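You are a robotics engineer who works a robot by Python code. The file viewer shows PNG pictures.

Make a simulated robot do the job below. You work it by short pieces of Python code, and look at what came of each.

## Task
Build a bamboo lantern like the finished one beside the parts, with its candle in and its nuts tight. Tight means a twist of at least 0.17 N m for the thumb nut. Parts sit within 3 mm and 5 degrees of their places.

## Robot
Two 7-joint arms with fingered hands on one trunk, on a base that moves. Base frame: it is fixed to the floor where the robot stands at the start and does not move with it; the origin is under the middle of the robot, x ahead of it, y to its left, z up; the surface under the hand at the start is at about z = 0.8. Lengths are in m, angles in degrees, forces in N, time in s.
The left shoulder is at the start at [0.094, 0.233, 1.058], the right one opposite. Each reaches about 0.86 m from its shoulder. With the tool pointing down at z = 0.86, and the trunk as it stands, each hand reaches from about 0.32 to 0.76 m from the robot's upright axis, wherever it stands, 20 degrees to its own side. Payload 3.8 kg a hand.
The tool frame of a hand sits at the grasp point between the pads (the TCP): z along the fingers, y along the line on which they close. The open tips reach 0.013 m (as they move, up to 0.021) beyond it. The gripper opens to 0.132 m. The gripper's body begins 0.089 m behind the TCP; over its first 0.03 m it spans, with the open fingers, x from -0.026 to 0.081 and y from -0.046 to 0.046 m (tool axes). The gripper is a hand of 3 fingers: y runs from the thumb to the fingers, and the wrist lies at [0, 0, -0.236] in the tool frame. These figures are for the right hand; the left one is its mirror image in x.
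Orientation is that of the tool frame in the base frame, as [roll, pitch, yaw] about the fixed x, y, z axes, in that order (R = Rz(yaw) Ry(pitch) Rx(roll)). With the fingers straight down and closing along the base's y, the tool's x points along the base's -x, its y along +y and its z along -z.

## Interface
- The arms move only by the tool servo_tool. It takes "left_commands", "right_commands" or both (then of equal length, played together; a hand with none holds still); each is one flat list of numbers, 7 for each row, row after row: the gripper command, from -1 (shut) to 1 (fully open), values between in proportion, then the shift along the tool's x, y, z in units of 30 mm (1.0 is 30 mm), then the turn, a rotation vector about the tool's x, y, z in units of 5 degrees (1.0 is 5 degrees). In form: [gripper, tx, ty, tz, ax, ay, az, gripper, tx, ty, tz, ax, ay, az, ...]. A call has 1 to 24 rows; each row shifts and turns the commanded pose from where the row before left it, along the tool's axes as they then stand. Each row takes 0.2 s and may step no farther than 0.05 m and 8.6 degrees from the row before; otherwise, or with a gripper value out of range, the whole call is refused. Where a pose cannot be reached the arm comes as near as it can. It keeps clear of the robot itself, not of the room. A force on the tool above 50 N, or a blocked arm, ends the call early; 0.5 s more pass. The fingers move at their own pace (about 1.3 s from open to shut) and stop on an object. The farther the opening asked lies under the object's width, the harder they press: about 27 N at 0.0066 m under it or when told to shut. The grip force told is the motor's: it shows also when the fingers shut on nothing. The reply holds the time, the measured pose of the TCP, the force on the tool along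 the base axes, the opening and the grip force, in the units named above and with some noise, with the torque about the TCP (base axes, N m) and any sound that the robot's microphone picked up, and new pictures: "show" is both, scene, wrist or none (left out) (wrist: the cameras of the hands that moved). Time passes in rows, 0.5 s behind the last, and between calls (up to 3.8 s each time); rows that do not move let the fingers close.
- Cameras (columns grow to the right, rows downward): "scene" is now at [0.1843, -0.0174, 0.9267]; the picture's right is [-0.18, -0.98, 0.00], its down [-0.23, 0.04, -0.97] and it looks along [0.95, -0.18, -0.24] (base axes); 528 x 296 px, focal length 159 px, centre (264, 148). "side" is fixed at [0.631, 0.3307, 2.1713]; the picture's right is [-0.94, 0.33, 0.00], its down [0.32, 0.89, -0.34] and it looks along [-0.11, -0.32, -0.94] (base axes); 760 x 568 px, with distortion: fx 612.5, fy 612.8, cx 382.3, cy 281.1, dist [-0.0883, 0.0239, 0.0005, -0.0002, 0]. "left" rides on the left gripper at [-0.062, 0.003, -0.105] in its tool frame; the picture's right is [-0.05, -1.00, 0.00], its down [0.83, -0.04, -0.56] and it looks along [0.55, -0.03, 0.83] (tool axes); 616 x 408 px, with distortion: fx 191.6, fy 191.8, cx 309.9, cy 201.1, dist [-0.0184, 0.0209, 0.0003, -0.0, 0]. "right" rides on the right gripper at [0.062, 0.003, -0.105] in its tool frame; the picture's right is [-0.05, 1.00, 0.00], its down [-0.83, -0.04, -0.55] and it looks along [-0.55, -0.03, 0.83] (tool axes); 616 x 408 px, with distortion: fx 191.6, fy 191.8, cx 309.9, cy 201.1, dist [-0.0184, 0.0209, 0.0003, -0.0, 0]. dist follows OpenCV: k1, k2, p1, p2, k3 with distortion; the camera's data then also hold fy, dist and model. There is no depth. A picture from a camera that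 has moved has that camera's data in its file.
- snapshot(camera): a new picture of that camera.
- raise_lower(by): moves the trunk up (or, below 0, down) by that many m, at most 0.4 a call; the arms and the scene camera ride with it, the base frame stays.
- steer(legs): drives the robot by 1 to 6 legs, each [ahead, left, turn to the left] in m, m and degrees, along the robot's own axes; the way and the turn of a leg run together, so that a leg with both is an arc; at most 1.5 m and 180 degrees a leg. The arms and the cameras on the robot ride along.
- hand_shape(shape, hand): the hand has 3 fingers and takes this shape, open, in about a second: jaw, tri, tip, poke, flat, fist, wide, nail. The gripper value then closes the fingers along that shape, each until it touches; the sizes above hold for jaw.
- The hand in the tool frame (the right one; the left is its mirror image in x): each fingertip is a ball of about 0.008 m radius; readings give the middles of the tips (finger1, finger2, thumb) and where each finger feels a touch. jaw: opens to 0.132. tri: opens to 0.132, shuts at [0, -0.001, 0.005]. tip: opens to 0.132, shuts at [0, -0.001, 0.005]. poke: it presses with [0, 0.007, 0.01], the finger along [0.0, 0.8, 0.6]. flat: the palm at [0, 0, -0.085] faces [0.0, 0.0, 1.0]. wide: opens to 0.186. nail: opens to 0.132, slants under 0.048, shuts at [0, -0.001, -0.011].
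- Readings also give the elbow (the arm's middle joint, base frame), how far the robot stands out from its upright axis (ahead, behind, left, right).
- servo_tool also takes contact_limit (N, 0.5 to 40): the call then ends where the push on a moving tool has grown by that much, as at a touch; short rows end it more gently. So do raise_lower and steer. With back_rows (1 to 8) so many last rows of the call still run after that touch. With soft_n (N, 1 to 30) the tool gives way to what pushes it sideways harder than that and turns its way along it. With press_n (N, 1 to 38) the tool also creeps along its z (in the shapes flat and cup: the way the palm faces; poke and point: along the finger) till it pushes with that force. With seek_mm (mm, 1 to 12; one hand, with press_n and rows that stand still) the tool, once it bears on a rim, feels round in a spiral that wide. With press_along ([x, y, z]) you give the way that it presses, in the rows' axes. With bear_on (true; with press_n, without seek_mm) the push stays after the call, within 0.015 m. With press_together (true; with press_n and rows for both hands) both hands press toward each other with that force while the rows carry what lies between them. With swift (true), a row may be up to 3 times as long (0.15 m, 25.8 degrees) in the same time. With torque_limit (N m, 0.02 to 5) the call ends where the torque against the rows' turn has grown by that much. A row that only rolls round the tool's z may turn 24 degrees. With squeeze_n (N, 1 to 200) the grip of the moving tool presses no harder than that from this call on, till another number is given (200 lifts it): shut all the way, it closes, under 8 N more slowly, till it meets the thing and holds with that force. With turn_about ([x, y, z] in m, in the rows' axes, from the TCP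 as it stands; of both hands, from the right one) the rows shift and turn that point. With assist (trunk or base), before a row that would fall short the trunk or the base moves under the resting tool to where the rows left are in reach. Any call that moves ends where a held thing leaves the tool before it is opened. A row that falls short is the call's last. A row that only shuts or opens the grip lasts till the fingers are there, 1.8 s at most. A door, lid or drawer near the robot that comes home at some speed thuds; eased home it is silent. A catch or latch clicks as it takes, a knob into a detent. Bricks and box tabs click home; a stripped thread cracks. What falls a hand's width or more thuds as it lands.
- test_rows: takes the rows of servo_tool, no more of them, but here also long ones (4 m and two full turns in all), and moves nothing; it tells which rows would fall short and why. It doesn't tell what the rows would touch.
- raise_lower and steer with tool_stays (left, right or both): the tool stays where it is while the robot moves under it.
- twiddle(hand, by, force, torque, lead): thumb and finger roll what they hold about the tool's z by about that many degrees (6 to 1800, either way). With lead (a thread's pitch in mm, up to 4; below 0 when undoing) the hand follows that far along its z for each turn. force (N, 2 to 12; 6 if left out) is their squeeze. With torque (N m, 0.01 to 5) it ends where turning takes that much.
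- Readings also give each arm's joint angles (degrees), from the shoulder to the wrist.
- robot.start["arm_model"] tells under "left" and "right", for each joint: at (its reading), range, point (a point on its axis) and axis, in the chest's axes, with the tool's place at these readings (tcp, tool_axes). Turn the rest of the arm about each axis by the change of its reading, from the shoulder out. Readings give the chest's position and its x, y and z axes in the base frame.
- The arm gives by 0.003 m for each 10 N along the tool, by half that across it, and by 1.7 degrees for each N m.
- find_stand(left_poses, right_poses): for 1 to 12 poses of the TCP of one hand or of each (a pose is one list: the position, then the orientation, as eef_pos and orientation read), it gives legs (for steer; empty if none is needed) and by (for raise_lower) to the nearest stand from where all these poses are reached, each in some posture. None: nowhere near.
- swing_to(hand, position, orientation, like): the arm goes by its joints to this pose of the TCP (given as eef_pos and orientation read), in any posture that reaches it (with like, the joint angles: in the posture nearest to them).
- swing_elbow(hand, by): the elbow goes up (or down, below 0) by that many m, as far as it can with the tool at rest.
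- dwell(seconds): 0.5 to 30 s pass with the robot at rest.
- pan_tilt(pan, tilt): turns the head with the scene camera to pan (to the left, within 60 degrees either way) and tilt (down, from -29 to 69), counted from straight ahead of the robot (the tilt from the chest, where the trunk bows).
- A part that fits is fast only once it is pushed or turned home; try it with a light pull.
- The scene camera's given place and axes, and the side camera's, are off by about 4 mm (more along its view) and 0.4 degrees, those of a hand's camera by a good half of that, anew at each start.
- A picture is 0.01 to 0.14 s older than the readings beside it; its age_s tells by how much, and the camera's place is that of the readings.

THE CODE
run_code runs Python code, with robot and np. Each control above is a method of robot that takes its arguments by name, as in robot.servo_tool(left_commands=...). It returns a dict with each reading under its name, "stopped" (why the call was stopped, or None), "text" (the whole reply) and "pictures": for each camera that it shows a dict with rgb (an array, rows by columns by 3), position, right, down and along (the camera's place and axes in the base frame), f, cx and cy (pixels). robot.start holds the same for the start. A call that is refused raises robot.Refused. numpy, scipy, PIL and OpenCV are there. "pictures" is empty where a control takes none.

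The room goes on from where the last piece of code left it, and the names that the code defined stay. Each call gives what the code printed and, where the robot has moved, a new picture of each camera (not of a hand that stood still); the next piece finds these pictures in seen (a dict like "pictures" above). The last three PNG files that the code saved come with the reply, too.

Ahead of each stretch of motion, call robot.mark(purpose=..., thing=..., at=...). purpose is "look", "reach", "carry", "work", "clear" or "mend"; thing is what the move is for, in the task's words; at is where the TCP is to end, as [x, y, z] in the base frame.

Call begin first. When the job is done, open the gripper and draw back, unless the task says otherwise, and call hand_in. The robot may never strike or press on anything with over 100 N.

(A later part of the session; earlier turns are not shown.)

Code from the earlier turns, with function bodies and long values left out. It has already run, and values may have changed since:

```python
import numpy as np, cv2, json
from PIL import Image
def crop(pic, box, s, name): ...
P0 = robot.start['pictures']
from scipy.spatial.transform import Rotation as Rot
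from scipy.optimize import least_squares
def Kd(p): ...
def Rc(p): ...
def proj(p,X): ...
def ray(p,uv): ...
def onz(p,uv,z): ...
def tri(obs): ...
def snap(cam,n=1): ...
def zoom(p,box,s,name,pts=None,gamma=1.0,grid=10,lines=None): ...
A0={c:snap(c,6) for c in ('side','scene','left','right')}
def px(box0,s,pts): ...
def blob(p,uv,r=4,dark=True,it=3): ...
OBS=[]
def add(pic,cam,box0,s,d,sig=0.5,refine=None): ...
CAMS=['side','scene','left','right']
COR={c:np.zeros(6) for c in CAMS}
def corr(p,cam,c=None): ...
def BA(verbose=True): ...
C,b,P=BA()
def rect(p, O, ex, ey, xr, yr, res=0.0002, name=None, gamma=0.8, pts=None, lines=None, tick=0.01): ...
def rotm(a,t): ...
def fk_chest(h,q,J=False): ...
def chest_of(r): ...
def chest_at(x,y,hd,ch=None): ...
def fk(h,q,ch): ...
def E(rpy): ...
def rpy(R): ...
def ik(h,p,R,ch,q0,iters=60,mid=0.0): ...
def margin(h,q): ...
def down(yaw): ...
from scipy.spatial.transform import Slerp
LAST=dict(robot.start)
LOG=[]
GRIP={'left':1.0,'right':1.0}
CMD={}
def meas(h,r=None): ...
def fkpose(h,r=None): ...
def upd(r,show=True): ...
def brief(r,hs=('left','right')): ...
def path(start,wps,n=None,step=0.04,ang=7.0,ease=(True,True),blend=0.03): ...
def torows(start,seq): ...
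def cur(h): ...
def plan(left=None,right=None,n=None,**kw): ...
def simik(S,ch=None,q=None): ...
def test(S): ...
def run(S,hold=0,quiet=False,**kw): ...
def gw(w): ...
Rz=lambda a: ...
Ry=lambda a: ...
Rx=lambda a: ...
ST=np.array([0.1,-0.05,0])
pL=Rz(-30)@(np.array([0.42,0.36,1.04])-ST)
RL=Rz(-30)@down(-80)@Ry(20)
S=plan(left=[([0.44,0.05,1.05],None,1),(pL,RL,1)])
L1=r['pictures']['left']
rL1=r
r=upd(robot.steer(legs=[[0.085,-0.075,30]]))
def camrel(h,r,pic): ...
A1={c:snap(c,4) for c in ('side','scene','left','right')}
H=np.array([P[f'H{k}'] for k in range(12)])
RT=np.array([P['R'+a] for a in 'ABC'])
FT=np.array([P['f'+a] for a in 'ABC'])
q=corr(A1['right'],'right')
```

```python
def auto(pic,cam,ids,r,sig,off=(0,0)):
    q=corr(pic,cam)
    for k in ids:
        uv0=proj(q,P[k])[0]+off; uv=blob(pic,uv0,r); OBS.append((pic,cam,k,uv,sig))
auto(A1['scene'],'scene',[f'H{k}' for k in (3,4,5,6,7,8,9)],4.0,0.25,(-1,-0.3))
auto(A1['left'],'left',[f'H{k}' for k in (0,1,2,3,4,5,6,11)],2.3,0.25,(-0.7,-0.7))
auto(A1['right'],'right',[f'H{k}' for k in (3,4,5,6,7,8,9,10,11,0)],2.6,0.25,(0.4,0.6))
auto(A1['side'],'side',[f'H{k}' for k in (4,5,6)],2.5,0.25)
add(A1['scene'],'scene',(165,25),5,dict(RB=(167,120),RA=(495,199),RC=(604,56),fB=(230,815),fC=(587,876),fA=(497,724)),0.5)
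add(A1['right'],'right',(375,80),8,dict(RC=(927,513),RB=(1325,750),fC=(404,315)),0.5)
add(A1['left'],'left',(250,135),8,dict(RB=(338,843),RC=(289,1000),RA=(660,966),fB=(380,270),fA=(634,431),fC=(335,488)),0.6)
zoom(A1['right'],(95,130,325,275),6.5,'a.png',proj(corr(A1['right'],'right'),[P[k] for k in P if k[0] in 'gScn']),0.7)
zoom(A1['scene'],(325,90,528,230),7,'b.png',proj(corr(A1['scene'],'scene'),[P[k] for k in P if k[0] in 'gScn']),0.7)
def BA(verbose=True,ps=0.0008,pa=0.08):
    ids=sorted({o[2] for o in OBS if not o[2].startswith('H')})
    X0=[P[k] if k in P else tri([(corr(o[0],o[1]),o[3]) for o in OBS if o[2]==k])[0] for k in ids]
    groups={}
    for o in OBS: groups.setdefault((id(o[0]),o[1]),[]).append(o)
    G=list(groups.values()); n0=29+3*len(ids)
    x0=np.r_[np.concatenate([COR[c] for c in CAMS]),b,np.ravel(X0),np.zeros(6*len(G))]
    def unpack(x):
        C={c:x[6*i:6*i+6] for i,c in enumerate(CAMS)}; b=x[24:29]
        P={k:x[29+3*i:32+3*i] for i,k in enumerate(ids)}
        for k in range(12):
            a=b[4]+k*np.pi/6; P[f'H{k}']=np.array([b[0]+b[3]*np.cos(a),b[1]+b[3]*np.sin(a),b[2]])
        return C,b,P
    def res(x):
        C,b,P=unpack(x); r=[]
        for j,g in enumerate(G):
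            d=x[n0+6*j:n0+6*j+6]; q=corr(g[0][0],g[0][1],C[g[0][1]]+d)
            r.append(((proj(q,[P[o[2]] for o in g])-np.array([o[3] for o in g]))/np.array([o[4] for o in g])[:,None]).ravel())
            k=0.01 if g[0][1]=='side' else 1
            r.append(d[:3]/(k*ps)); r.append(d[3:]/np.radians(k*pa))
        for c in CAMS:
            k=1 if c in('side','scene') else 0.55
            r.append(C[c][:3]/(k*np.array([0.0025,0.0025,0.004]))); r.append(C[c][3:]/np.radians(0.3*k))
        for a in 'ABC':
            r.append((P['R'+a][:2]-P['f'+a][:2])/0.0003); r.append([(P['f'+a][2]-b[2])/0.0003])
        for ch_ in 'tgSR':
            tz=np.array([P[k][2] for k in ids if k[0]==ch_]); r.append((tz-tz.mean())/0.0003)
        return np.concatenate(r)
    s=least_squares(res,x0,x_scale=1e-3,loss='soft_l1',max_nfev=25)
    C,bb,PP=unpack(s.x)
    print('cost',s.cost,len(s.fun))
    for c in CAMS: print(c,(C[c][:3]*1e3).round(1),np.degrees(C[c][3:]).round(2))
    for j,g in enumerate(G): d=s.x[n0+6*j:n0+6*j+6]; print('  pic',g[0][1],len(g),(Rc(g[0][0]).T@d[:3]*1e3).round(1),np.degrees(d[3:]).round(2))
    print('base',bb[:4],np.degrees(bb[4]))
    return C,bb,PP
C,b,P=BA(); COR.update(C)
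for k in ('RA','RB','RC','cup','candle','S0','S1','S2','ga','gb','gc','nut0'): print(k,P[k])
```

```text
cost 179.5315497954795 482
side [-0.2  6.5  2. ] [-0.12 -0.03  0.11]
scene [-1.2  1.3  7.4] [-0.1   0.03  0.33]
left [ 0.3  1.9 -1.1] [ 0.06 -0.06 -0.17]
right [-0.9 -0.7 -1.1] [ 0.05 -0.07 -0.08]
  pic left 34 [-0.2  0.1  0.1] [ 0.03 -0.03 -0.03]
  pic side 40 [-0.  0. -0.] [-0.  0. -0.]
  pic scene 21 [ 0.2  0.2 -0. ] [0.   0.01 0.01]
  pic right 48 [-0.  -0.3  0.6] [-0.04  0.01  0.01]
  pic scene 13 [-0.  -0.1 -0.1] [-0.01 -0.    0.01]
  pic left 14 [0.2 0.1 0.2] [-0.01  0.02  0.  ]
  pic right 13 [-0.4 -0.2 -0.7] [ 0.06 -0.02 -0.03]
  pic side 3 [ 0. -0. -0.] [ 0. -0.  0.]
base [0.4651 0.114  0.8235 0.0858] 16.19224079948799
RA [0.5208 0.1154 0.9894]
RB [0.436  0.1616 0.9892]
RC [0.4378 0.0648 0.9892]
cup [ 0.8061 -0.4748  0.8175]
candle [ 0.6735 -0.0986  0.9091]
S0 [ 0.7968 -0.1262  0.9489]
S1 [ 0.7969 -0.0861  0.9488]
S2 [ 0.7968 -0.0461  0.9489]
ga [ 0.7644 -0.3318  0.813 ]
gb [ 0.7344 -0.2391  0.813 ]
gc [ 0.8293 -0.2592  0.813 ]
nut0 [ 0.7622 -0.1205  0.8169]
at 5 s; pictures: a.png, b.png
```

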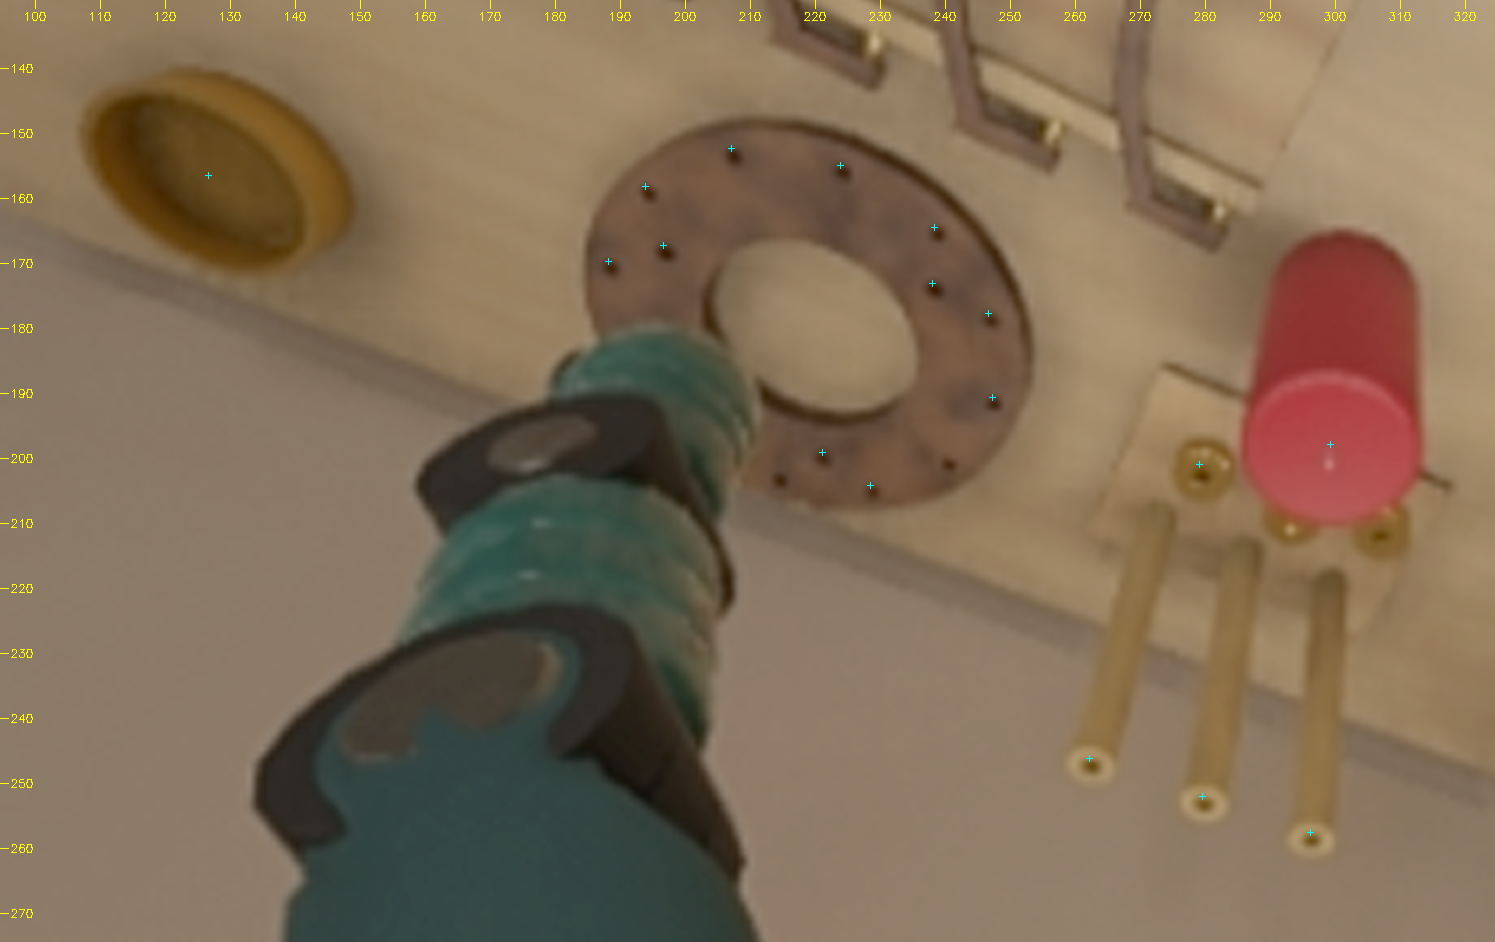

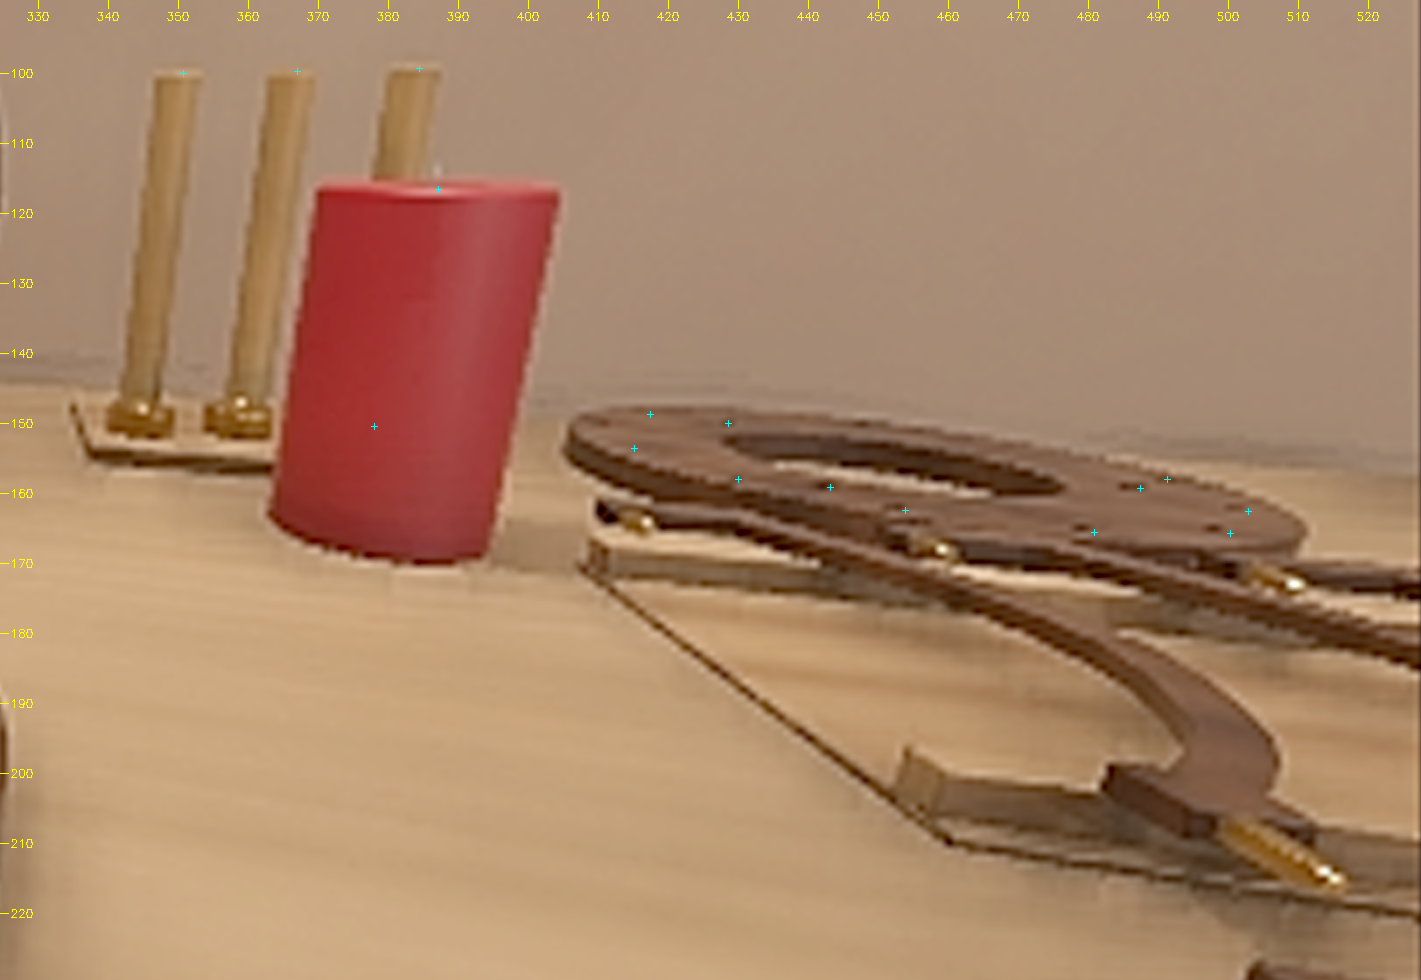

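```python
def circ(c,r,z=None,n=60):
    t=np.linspace(0,2*np.pi,n+1); c=np.array(c,float)
    return np.c_[c[0]+r*np.cos(t),c[1]+r*np.sin(t),np.full(n+1,c[2] if z is None else z)]
def mk(purpose,thing,at): robot.mark(purpose=purpose,thing=thing,at=[round(float(x),4) for x in at])
q=corr(A1['scene'],'scene')
zoom(q,(165,150,340,265),8,'a.png',lines=[proj(q,circ(b[:3],0.0975)),proj(q,circ(b[:3],0.0975,0.802)),proj(q,circ(b[:3],0.036)),proj(q,circ(b[:3],0.036,b[2]-0.005))],gamma=0.7)
CMD['right']=(*meas('right'),)
S=plan(right=[([0.76,-0.42,0.96],down(185),gw(0.10)),([0.804,-0.474,0.875],down(180),gw(0.096))],blend=0.05); simik(S); t=test(S)
if 'every row is in reach' in t['text']:
    mk('reach','candle cup',[0.806,-0.475,0.815]); r=run(S)
```

```text
sim right 15 rows; err 0.0 margin 10.6 q [ 49. 109. -37.  56. -66.  85.  90.] elbow [ 0.506 -0.447  1.124]
  test: every row is in reach
right fingertips at the last pose, as now bent (base frame): [[0.793, -0.401, 0.871], [0.817, -0.401, 0.871], [0.805, -0.55, 0.872]]
t 9.1 stopped: None
  right [0.8082, -0.4713, 0.8765] [180.0, -0.1, 180.0] F [0.5, -0.8, -0.1] T [0.01, -0.03, 0.0] w 0.0952 g 0.0 q [63.5, 108.4, -50.2, 55.4, -67.4, 86.3, 90.1]
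  | right joints allow a turn about the tool's z of: [80.0, -260.0]
at 9 s; pictures: scene, right, side, a.png
```

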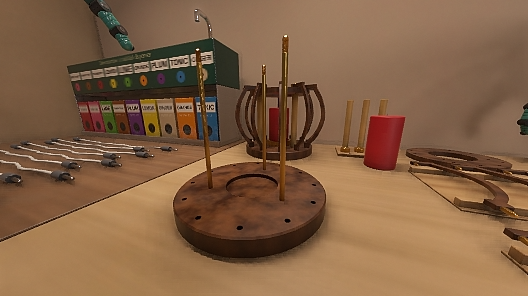

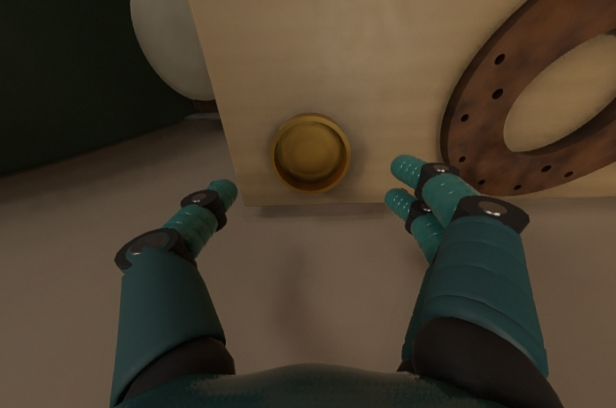

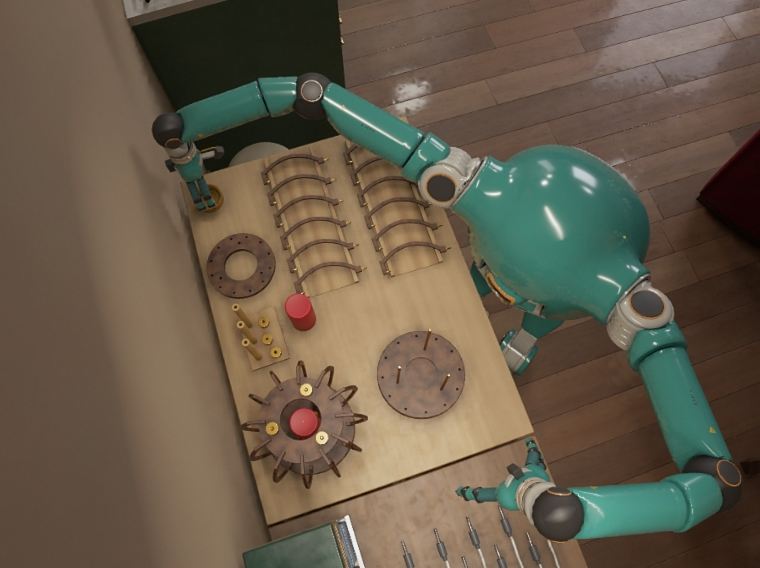

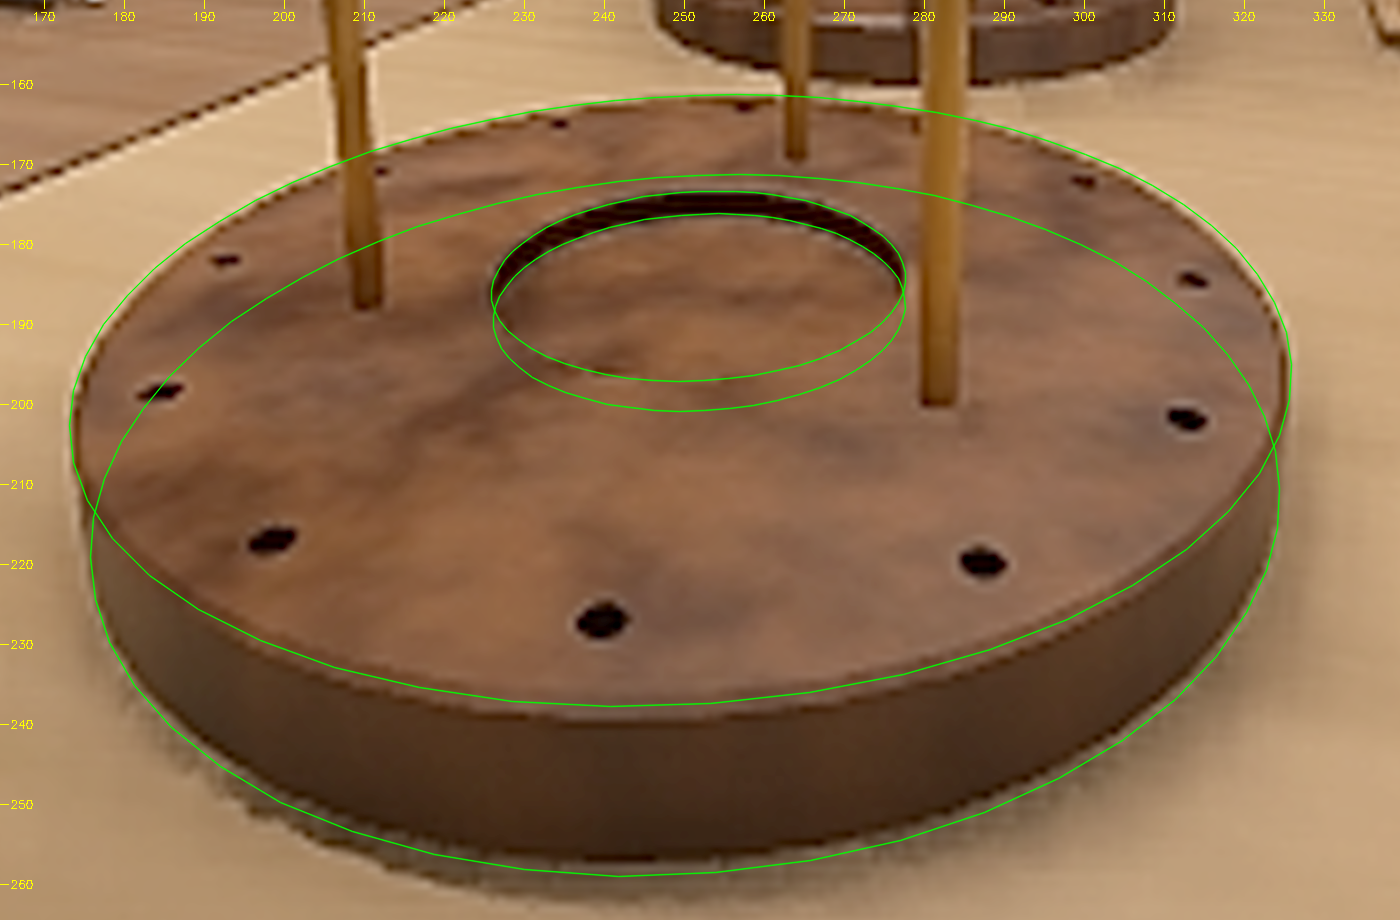

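```python
r=upd(robot.dwell(seconds=0.5)); print(r['right_fingertips'], r['chest position'], r['robot x, y, heading'])
W=snap('right',4); WL=snap('left',1)
print(camrel('right',LAST,W)); print(camrel('left',LAST,WL))
q=corr(W,'right')
c=P['cup']
zoom(q,(255,100,365,205),10,'a.png',lines=[proj(q,circ(c,0.035,0.8215)),proj(q,circ(c,0.030,0.8215)),proj(q,circ(c,0.035,0.8035))],gamma=0.6)
zoom(q,(430,0,616,205),6,'b.png',proj(q,[P[k] for k in P if k[0]=='g']),gamma=0.6)
```

```text
t 9.6 stopped: None
  left [0.4257, 0.36, 1.0417] [-179.9, -20.1, -80.1] F [0.5, -0.3, 0.0] T [-0.01, 0.0, -0.02] w 0.132 g 0.0 q [128.8, 79.3, -71.0, 93.9, -52.7, 97.3, 31.2]
  right [0.8082, -0.4715, 0.8761] [180.0, -0.1, 180.0] F [0.1, -0.3, 0.0] T [-0.02, -0.01, 0.0] w 0.0952 g 0.1 q [63.4, 108.5, -50.2, 55.5, -67.4, 86.1, 90.1]
  | left_mean force: [0.21, -0.38, -0.01]
  | right_mean force: [0.11, 0.31, -0.22]
[[0.0126, 0.0559, 0.0046], [-0.0113, 0.056, 0.0053], [0.0005, -0.0574, 0.0038]] [0.1437, -0.0274, 1.0499] [0.1005, -0.0508, 29.9]
(array([ 0.0628,  0.0034, -0.1038]), array([ 0.0623,  0.0038, -0.1039]), array([-25.8729, -27.2994,  90.0932]))
(array([-0.0615,  0.0054, -0.1038]), array([-0.0621,  0.0056, -0.1042]), array([-25.887 ,  27.3063, -90.0671]))
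at 10 s; pictures: scene, side, a.png, b.png
```

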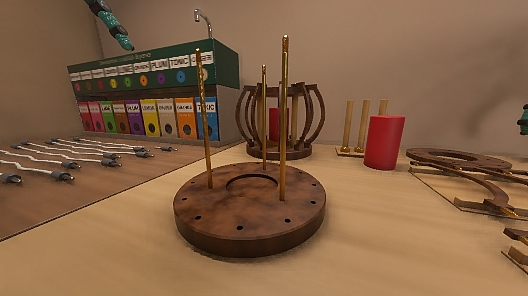

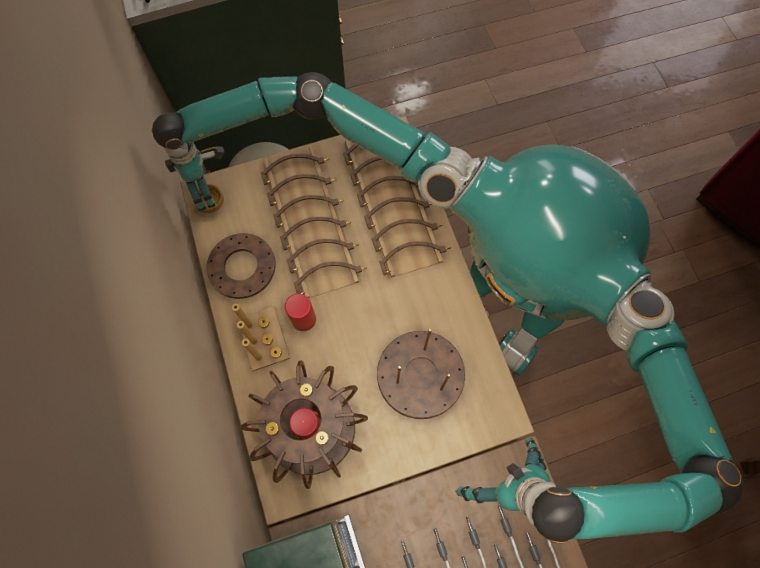

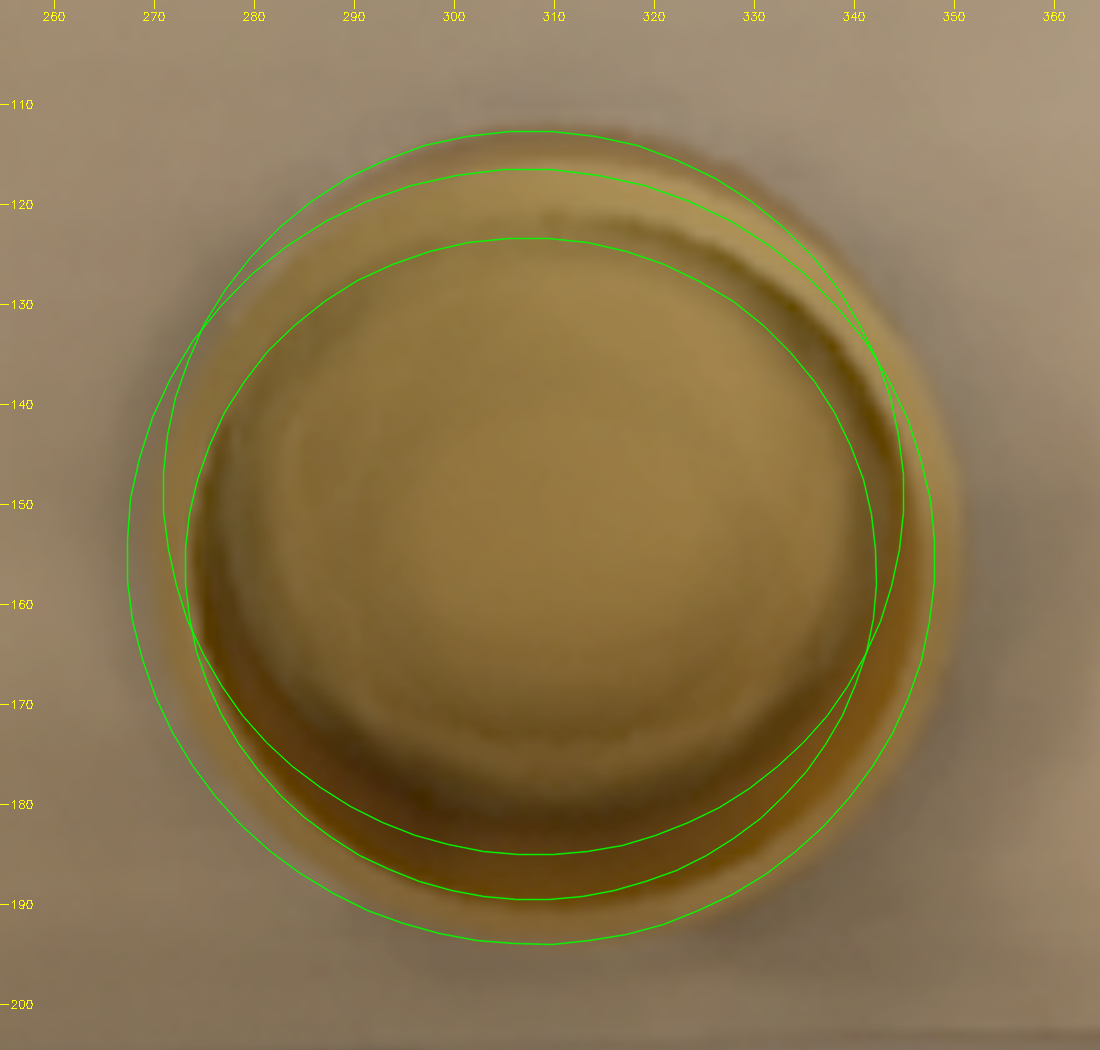

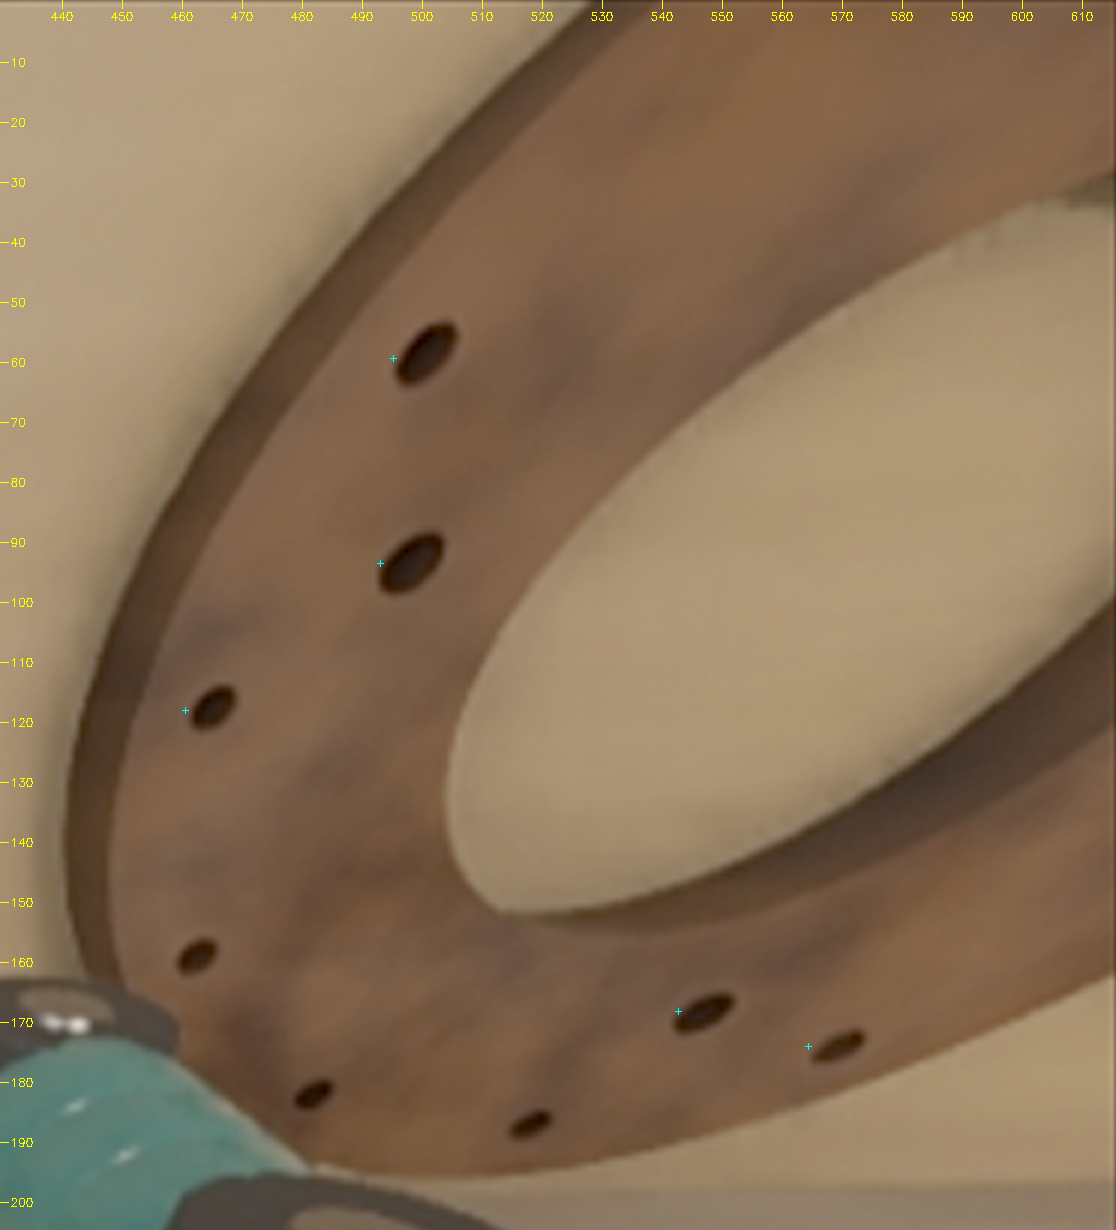

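```python
MOUNT={'right':(np.array([0.062,0.0035,-0.1045]),Rot.from_rotvec(np.radians([-25.87,-27.23,90.11])).as_matrix()),
       'left':(np.array([-0.062,0.0035,-0.1045]),Rot.from_rotvec(np.radians([-25.89,27.31,-90.07])).as_matrix())}
def toolcam(h,pic):
    q=dict(pic); q['position']=MOUNT[h][0].copy(); q['right'],q['down'],q['along']=MOUNT[h][1].T
    return corr(q,h)
def worldcam(h,pic,pose=None):
    p,R=meas(h) if pose is None else pose
    q=toolcam(h,pic); q['position']=p+R@q['position']
    for k in ('right','down','along'): q[k]=R@q[k]
    return q
def sph(q,c,r,n=40):
    c=np.array(c,float); v=c-q['position']; d=np.linalg.norm(v); v/=d
    a=np.cross(v,[0.3,0.2,1]); a/=np.linalg.norm(a); bb=np.cross(v,a); t=np.linspace(0,2*np.pi,n+1)
    return proj(q,c-v*r*r/d+r*np.sqrt(1-(r/d)**2)*(np.outer(np.cos(t),a)+np.outer(np.sin(t),bb)))
q=toolcam('right',W); zoom(q,(170,135,470,265),5,'a.png',lines=[sph(q,t,0.008) for t in LAST['right_fingertips']],gamma=0.6)
q=toolcam('right',A1['right']); zoom(q,(150,135,490,265),4.5,'b.png',lines=[sph(q,t,0.008) for t in robot.start['right_fingertips']],gamma=0.6)
q=toolcam('left',A0['left']); zoom(q,(140,135,480,265),4.5,'c.png',lines=[sph(q,t,0.008) for t in robot.start['left_fingertips']],gamma=0.6)
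```

```text
at 10 s; pictures: a.png, b.png, c.png
```

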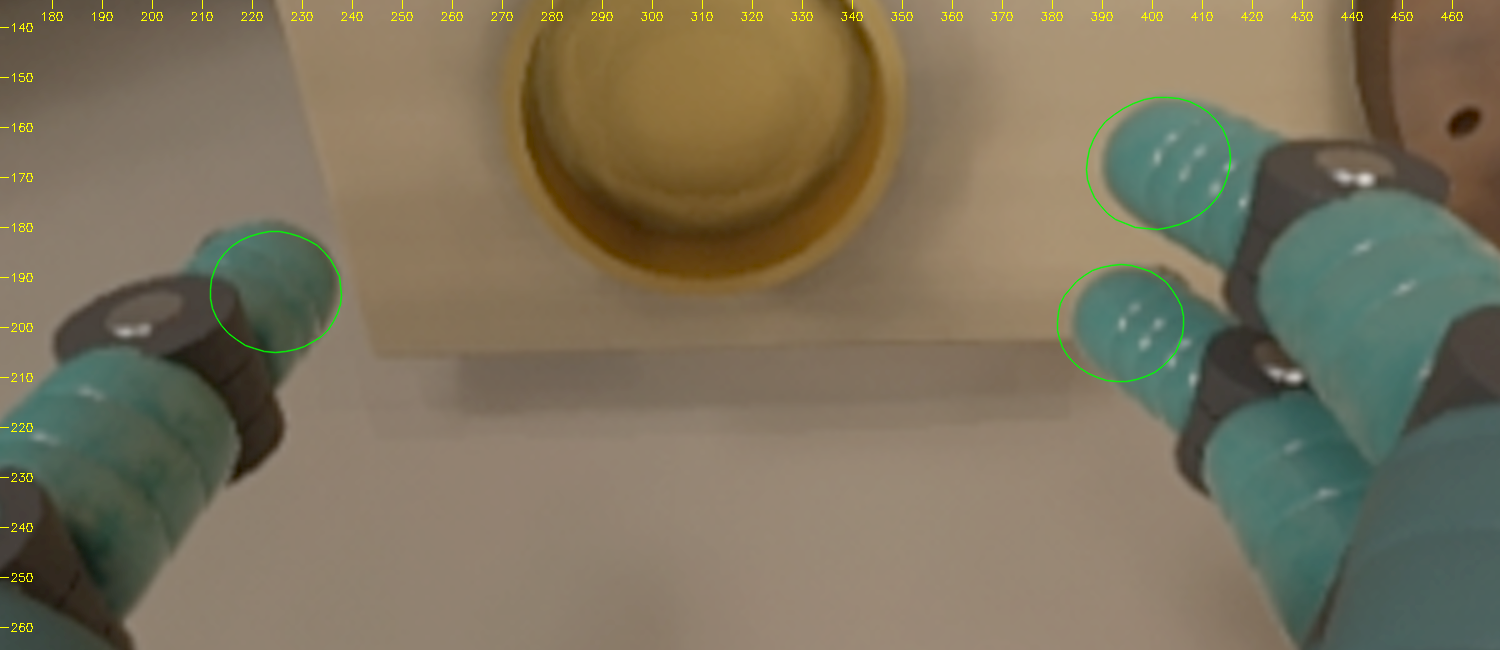

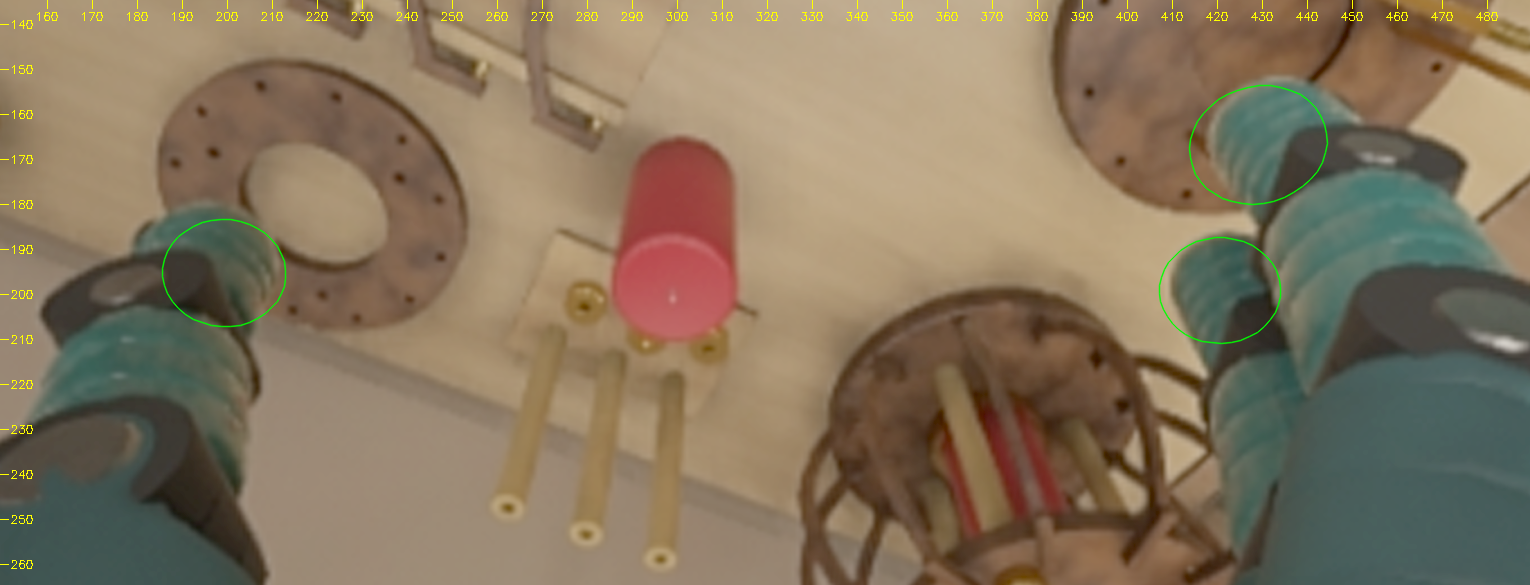

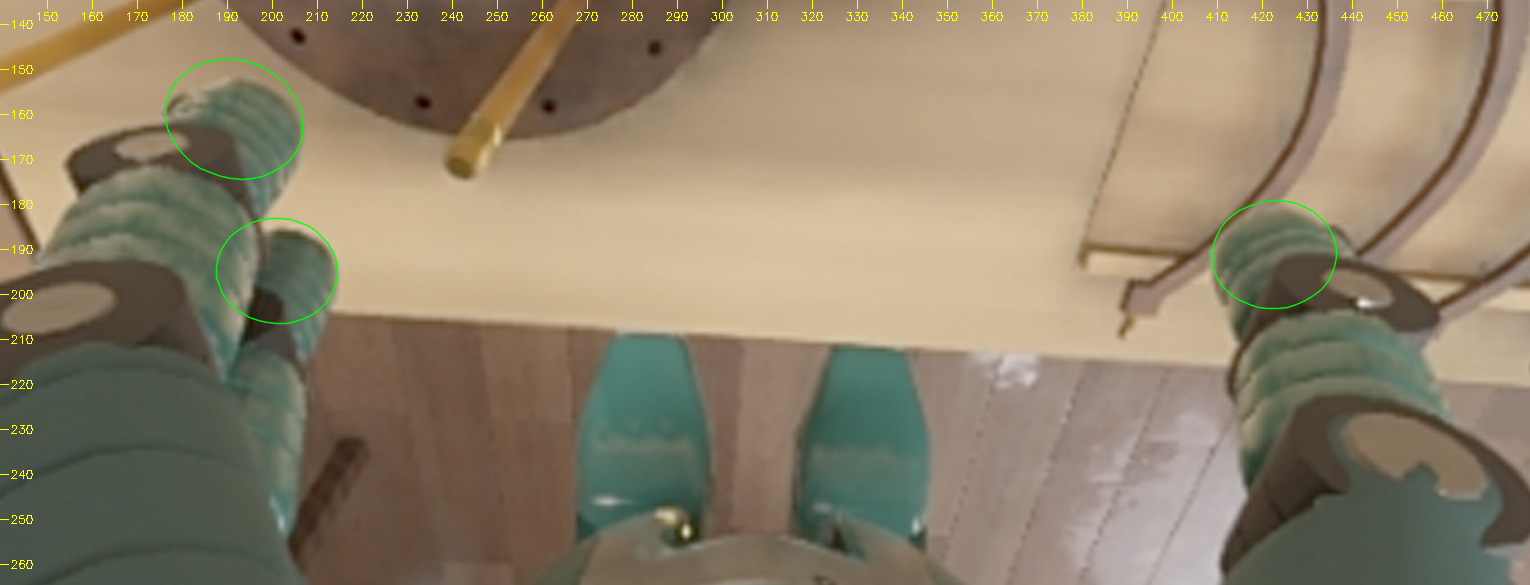

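```python
def fitcirc(X):
    A=np.c_[2*X[:,:2],np.ones(len(X))]; s=np.linalg.lstsq(A,(X[:,:2]**2).sum(1),rcond=None)[0]
    return s[:2],np.sqrt(s[2]+s[0]**2+s[1]**2)
q=worldcam('right',W)
inner=px((255,100),10,[(197,560),(235,712),(330,830),(450,893),(570,908),(720,876),(850,770),(918,600),(905,440),(830,315),(720,240),(600,213)])
for z in (0.8195,0.8215,0.8235): print(z,fitcirc(onz(q,inner,z)))
gs=[blob(W,u,7) for u in px((430,0),6,[(427,353),(411,563),(213,707),(704,1013),(838,1046)])]
for z in (0.812,0.8135,0.815): print(z,(onz(q,gs,z)-np.array([P[k] for k in ('g0','ga','g11','gc','g7')])).round(4).tolist())
cc,_=fitcirc(onz(q,inner,0.8215)); cupc=np.r_[cc,0.8215]
ims=[]
for pic,cam,box,s in ((A0['scene'],'scene',(325,122,357,146),18),(A1['right'],'right',(104,136,154,174),11.4),(A1['left'],'left',(335,255,367,279),18)):
    qq=corr(pic,cam); c=P['cup']+[0,0.001,0]
    ims.append(zoom(qq,box,s,None,lines=[proj(qq,circ(c,0.035,0.8215)),proj(qq,circ(c,0.035,0.8035))],gamma=0.6)[:430])
Image.fromarray(np.hstack(ims)).save('a.png')
```

```text
0.8195 (array([ 0.8075, -0.4717]), np.float64(0.03210172445904492))
0.8215 (array([ 0.8067, -0.4717]), np.float64(0.03170465518756801))
0.8235 (array([ 0.806 , -0.4716]), np.float64(0.03130758591611412))
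0.812 [[0.0007, 0.0054, -0.001], [0.0012, 0.0058, -0.001], [0.0011, 0.0054, -0.001], [0.0024, 0.007, -0.001], [0.0024, 0.008, -0.001]]
0.8135 [[0.0007, 0.0042, 0.0005], [0.001, 0.0046, 0.0005], [0.0008, 0.0043, 0.0005], [0.0017, 0.0051, 0.0005], [0.0015, 0.0059, 0.0005]]
0.815 [[0.0007, 0.0031, 0.002], [0.0009, 0.0033, 0.002], [0.0005, 0.0032, 0.002], [0.0009, 0.0032, 0.002], [0.0007, 0.0037, 0.002]]
at 10 s; pictures: a.png
```

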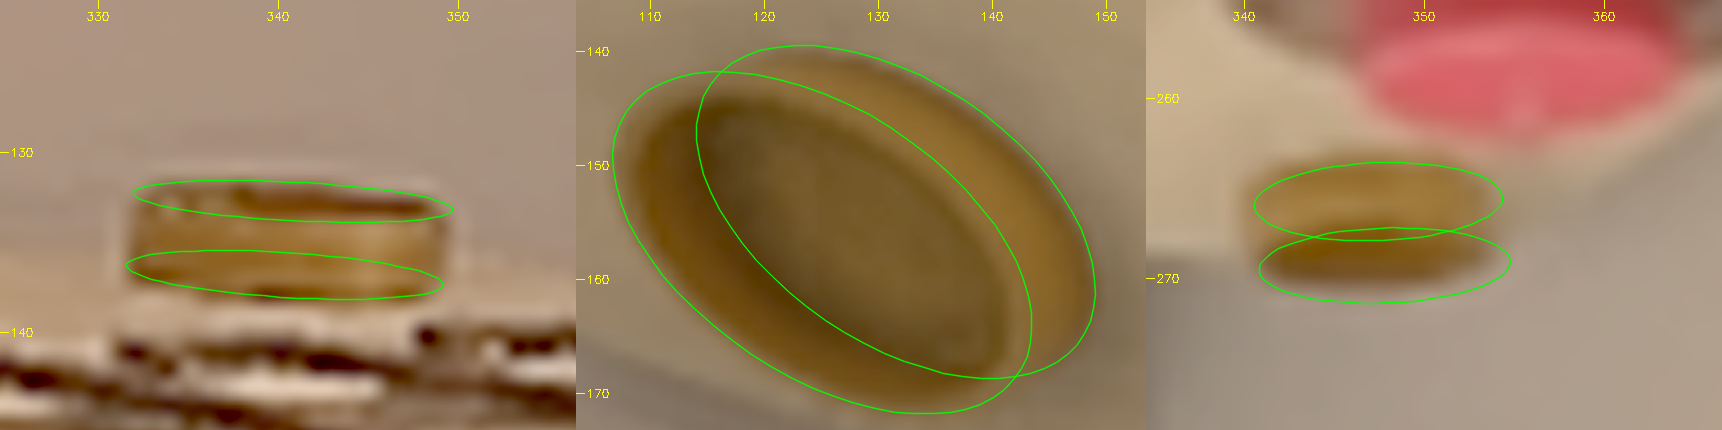

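```python
def cur(h):
    p,R=meas(h); return p,R,GRIP[h]
def grip(h,g,rows=1,quiet=False,**kw):
    r=upd(robot.servo_tool(**{h+'_commands':[g,0,0,0,0,0,0]*rows},**kw),False); GRIP[h]=g
    if not quiet: brief(r,[h]); print('  tips',r[h+'_fingertips'])
    return r
S=plan(right=[([0.806,-0.4712,0.8242],down(180),gw(0.088))],step=0.02)
r=run(S,contact_limit=6)
if not r['stopped']:
    r=grip('right',-1,squeeze_n=15)
```

```text
t 12.1 stopped: None
  right [0.8057, -0.4723, 0.824] [179.9, 0.1, 179.9] F [0.4, 0.5, 0.1] T [0.01, 0.01, -0.01] w 0.0886 g 0.1 q [57.6, 107.6, -53.6, 58.4, -62.6, 77.0, 90.0]
  | right joints allow a turn about the tool's z of: [80.0, -260.0]
t 14.0 stopped: None
  right [0.8055, -0.4724, 0.8241] [179.8, 0.1, 179.9] F [-0.4, -0.4, 0.1] T [0.01, 0.01, 0.02] w 0.0619 g 15.0 q [57.6, 107.7, -53.6, 58.3, -62.4, 77.0, 89.9]
  | left_mean force: [0.04, -0.13, 0.02]
  | right_mean force: [-0.2, 0.36, -0.21]
  | right_touch: [[0.0091, 0.0311, 0.0049], [-0.0109, 0.0338, 0.0046], [-0.0008, -0.0365, 0.004]]
  | right joints allow a turn about the tool's z of: [80.0, -260.0]
  tips [[0.0109, 0.0369, 0.0049], [-0.012, 0.0381, 0.005], [0.0, -0.0423, 0.0038]]
at 14 s; pictures: scene, right, side
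```

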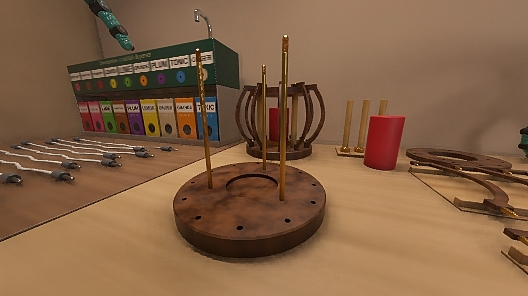

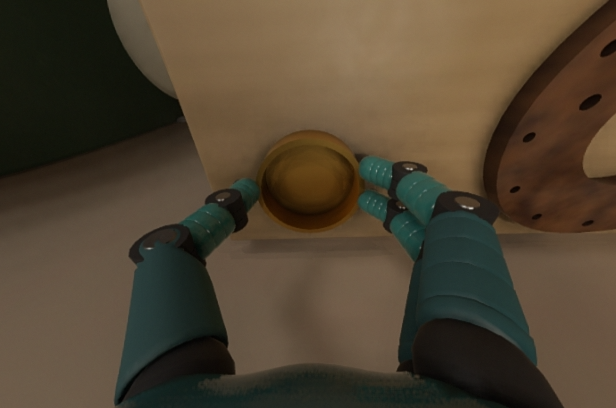

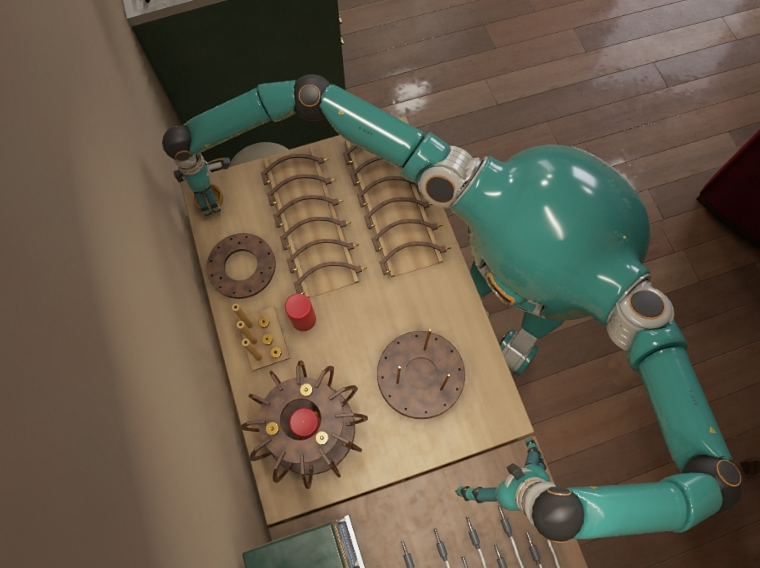

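```python
p,R=meas('right')
S=plan(right=[(p+[-0.003,0,0.05],down(180)),([0.64,-0.20,1.02],down(235)),([0.50,0.04,1.04],down(285)),([0.465,0.114,1.03],down(294))],blend=0.06); simik(S); t=test(S)
if 'every row is in reach' in t['text']:
    mk('carry','candle cup',[0.465,0.114,0.838]); r=run(S,hold=2)
```

```text
sim right 22 rows; err 0.0902 margin 0.0 q [-21. 147.  85. 105. -53.  83.  84.] elbow [ 0.531 -0.264  1.241]
  test: every row is in reach
right fingertips at the last pose, as now bent (base frame): [[0.432, 0.086, 1.022], [0.421, 0.108, 1.022], [0.499, 0.13, 1.023]]
t 18.7 stopped: stopped in row 22 (right hand): the held thing left the tool; the commanded pose is now the measured one
  right [0.4789, 0.0785, 1.0307] [180.0, -0.6, -69.9] F [-0.3, -0.9, -0.7] T [0.01, 0.02, 0.01] w 0.026 g 0.0 q [134.5, 58.3, -63.2, 112.2, -61.0, 103.8, 99.7]
  | right joints allow a turn about the tool's z of: [80.0, -270.0]
  | heard: thud
  | stopped in row 22 (right hand): the held thing left the tool; the commanded pose is now the measured one
at 19 s; pictures: scene, right, side
```

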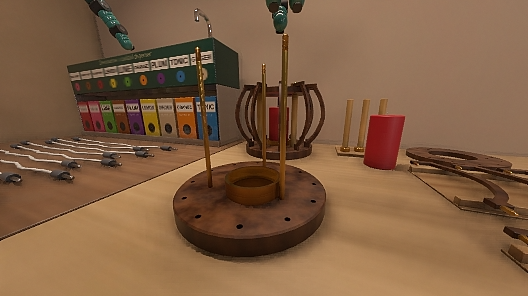

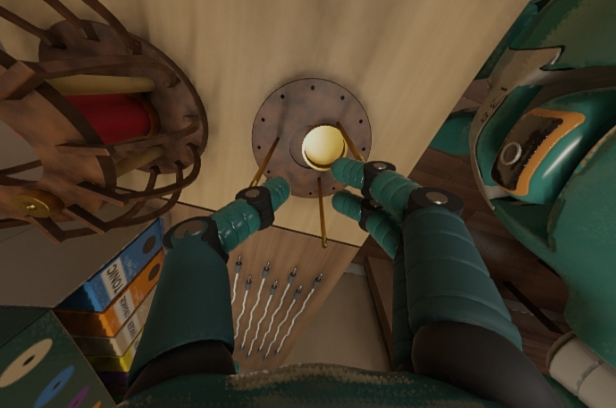

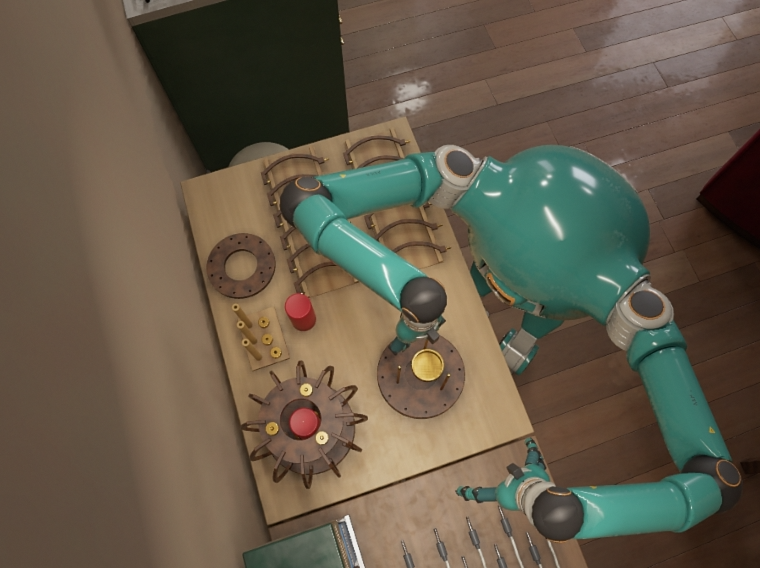

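```python
A2={c:snap(c,4) for c in ('side','scene','left','right')}
H=np.array([P[f'H{k}'] for k in range(12)]); RT=np.array([P['R'+a] for a in 'ABC']); FT=np.array([P['f'+a] for a in 'ABC'])
q=corr(A2['scene'],'scene'); zoom(q,(165,140,340,265),8,'a.png',proj(q,np.r_[H,RT,FT]),0.6)
q=corr(A2['right'],'right'); zoom(q,(240,70,385,255),7,'b.png',proj(q,np.r_[H,RT,FT]),0.7)
q=corr(A2['left'],'left'); zoom(q,(255,140,365,215),12,'c.png',proj(q,np.r_[H,RT,FT]),0.7)
print(camrel('right',LAST,A2['right']), LAST['right_fingertips'])
```

```text
(array([ 0.062 ,  0.0013, -0.1039]), array([ 0.0619,  0.0005, -0.1046]), array([-25.8865, -27.2786,  90.1152])) [[0.0117, 0.0202, 0.0046], [-0.0127, 0.0204, 0.005], [0.0002, -0.0225, 0.0033]]
at 19 s; pictures: a.png, b.png, c.png
```

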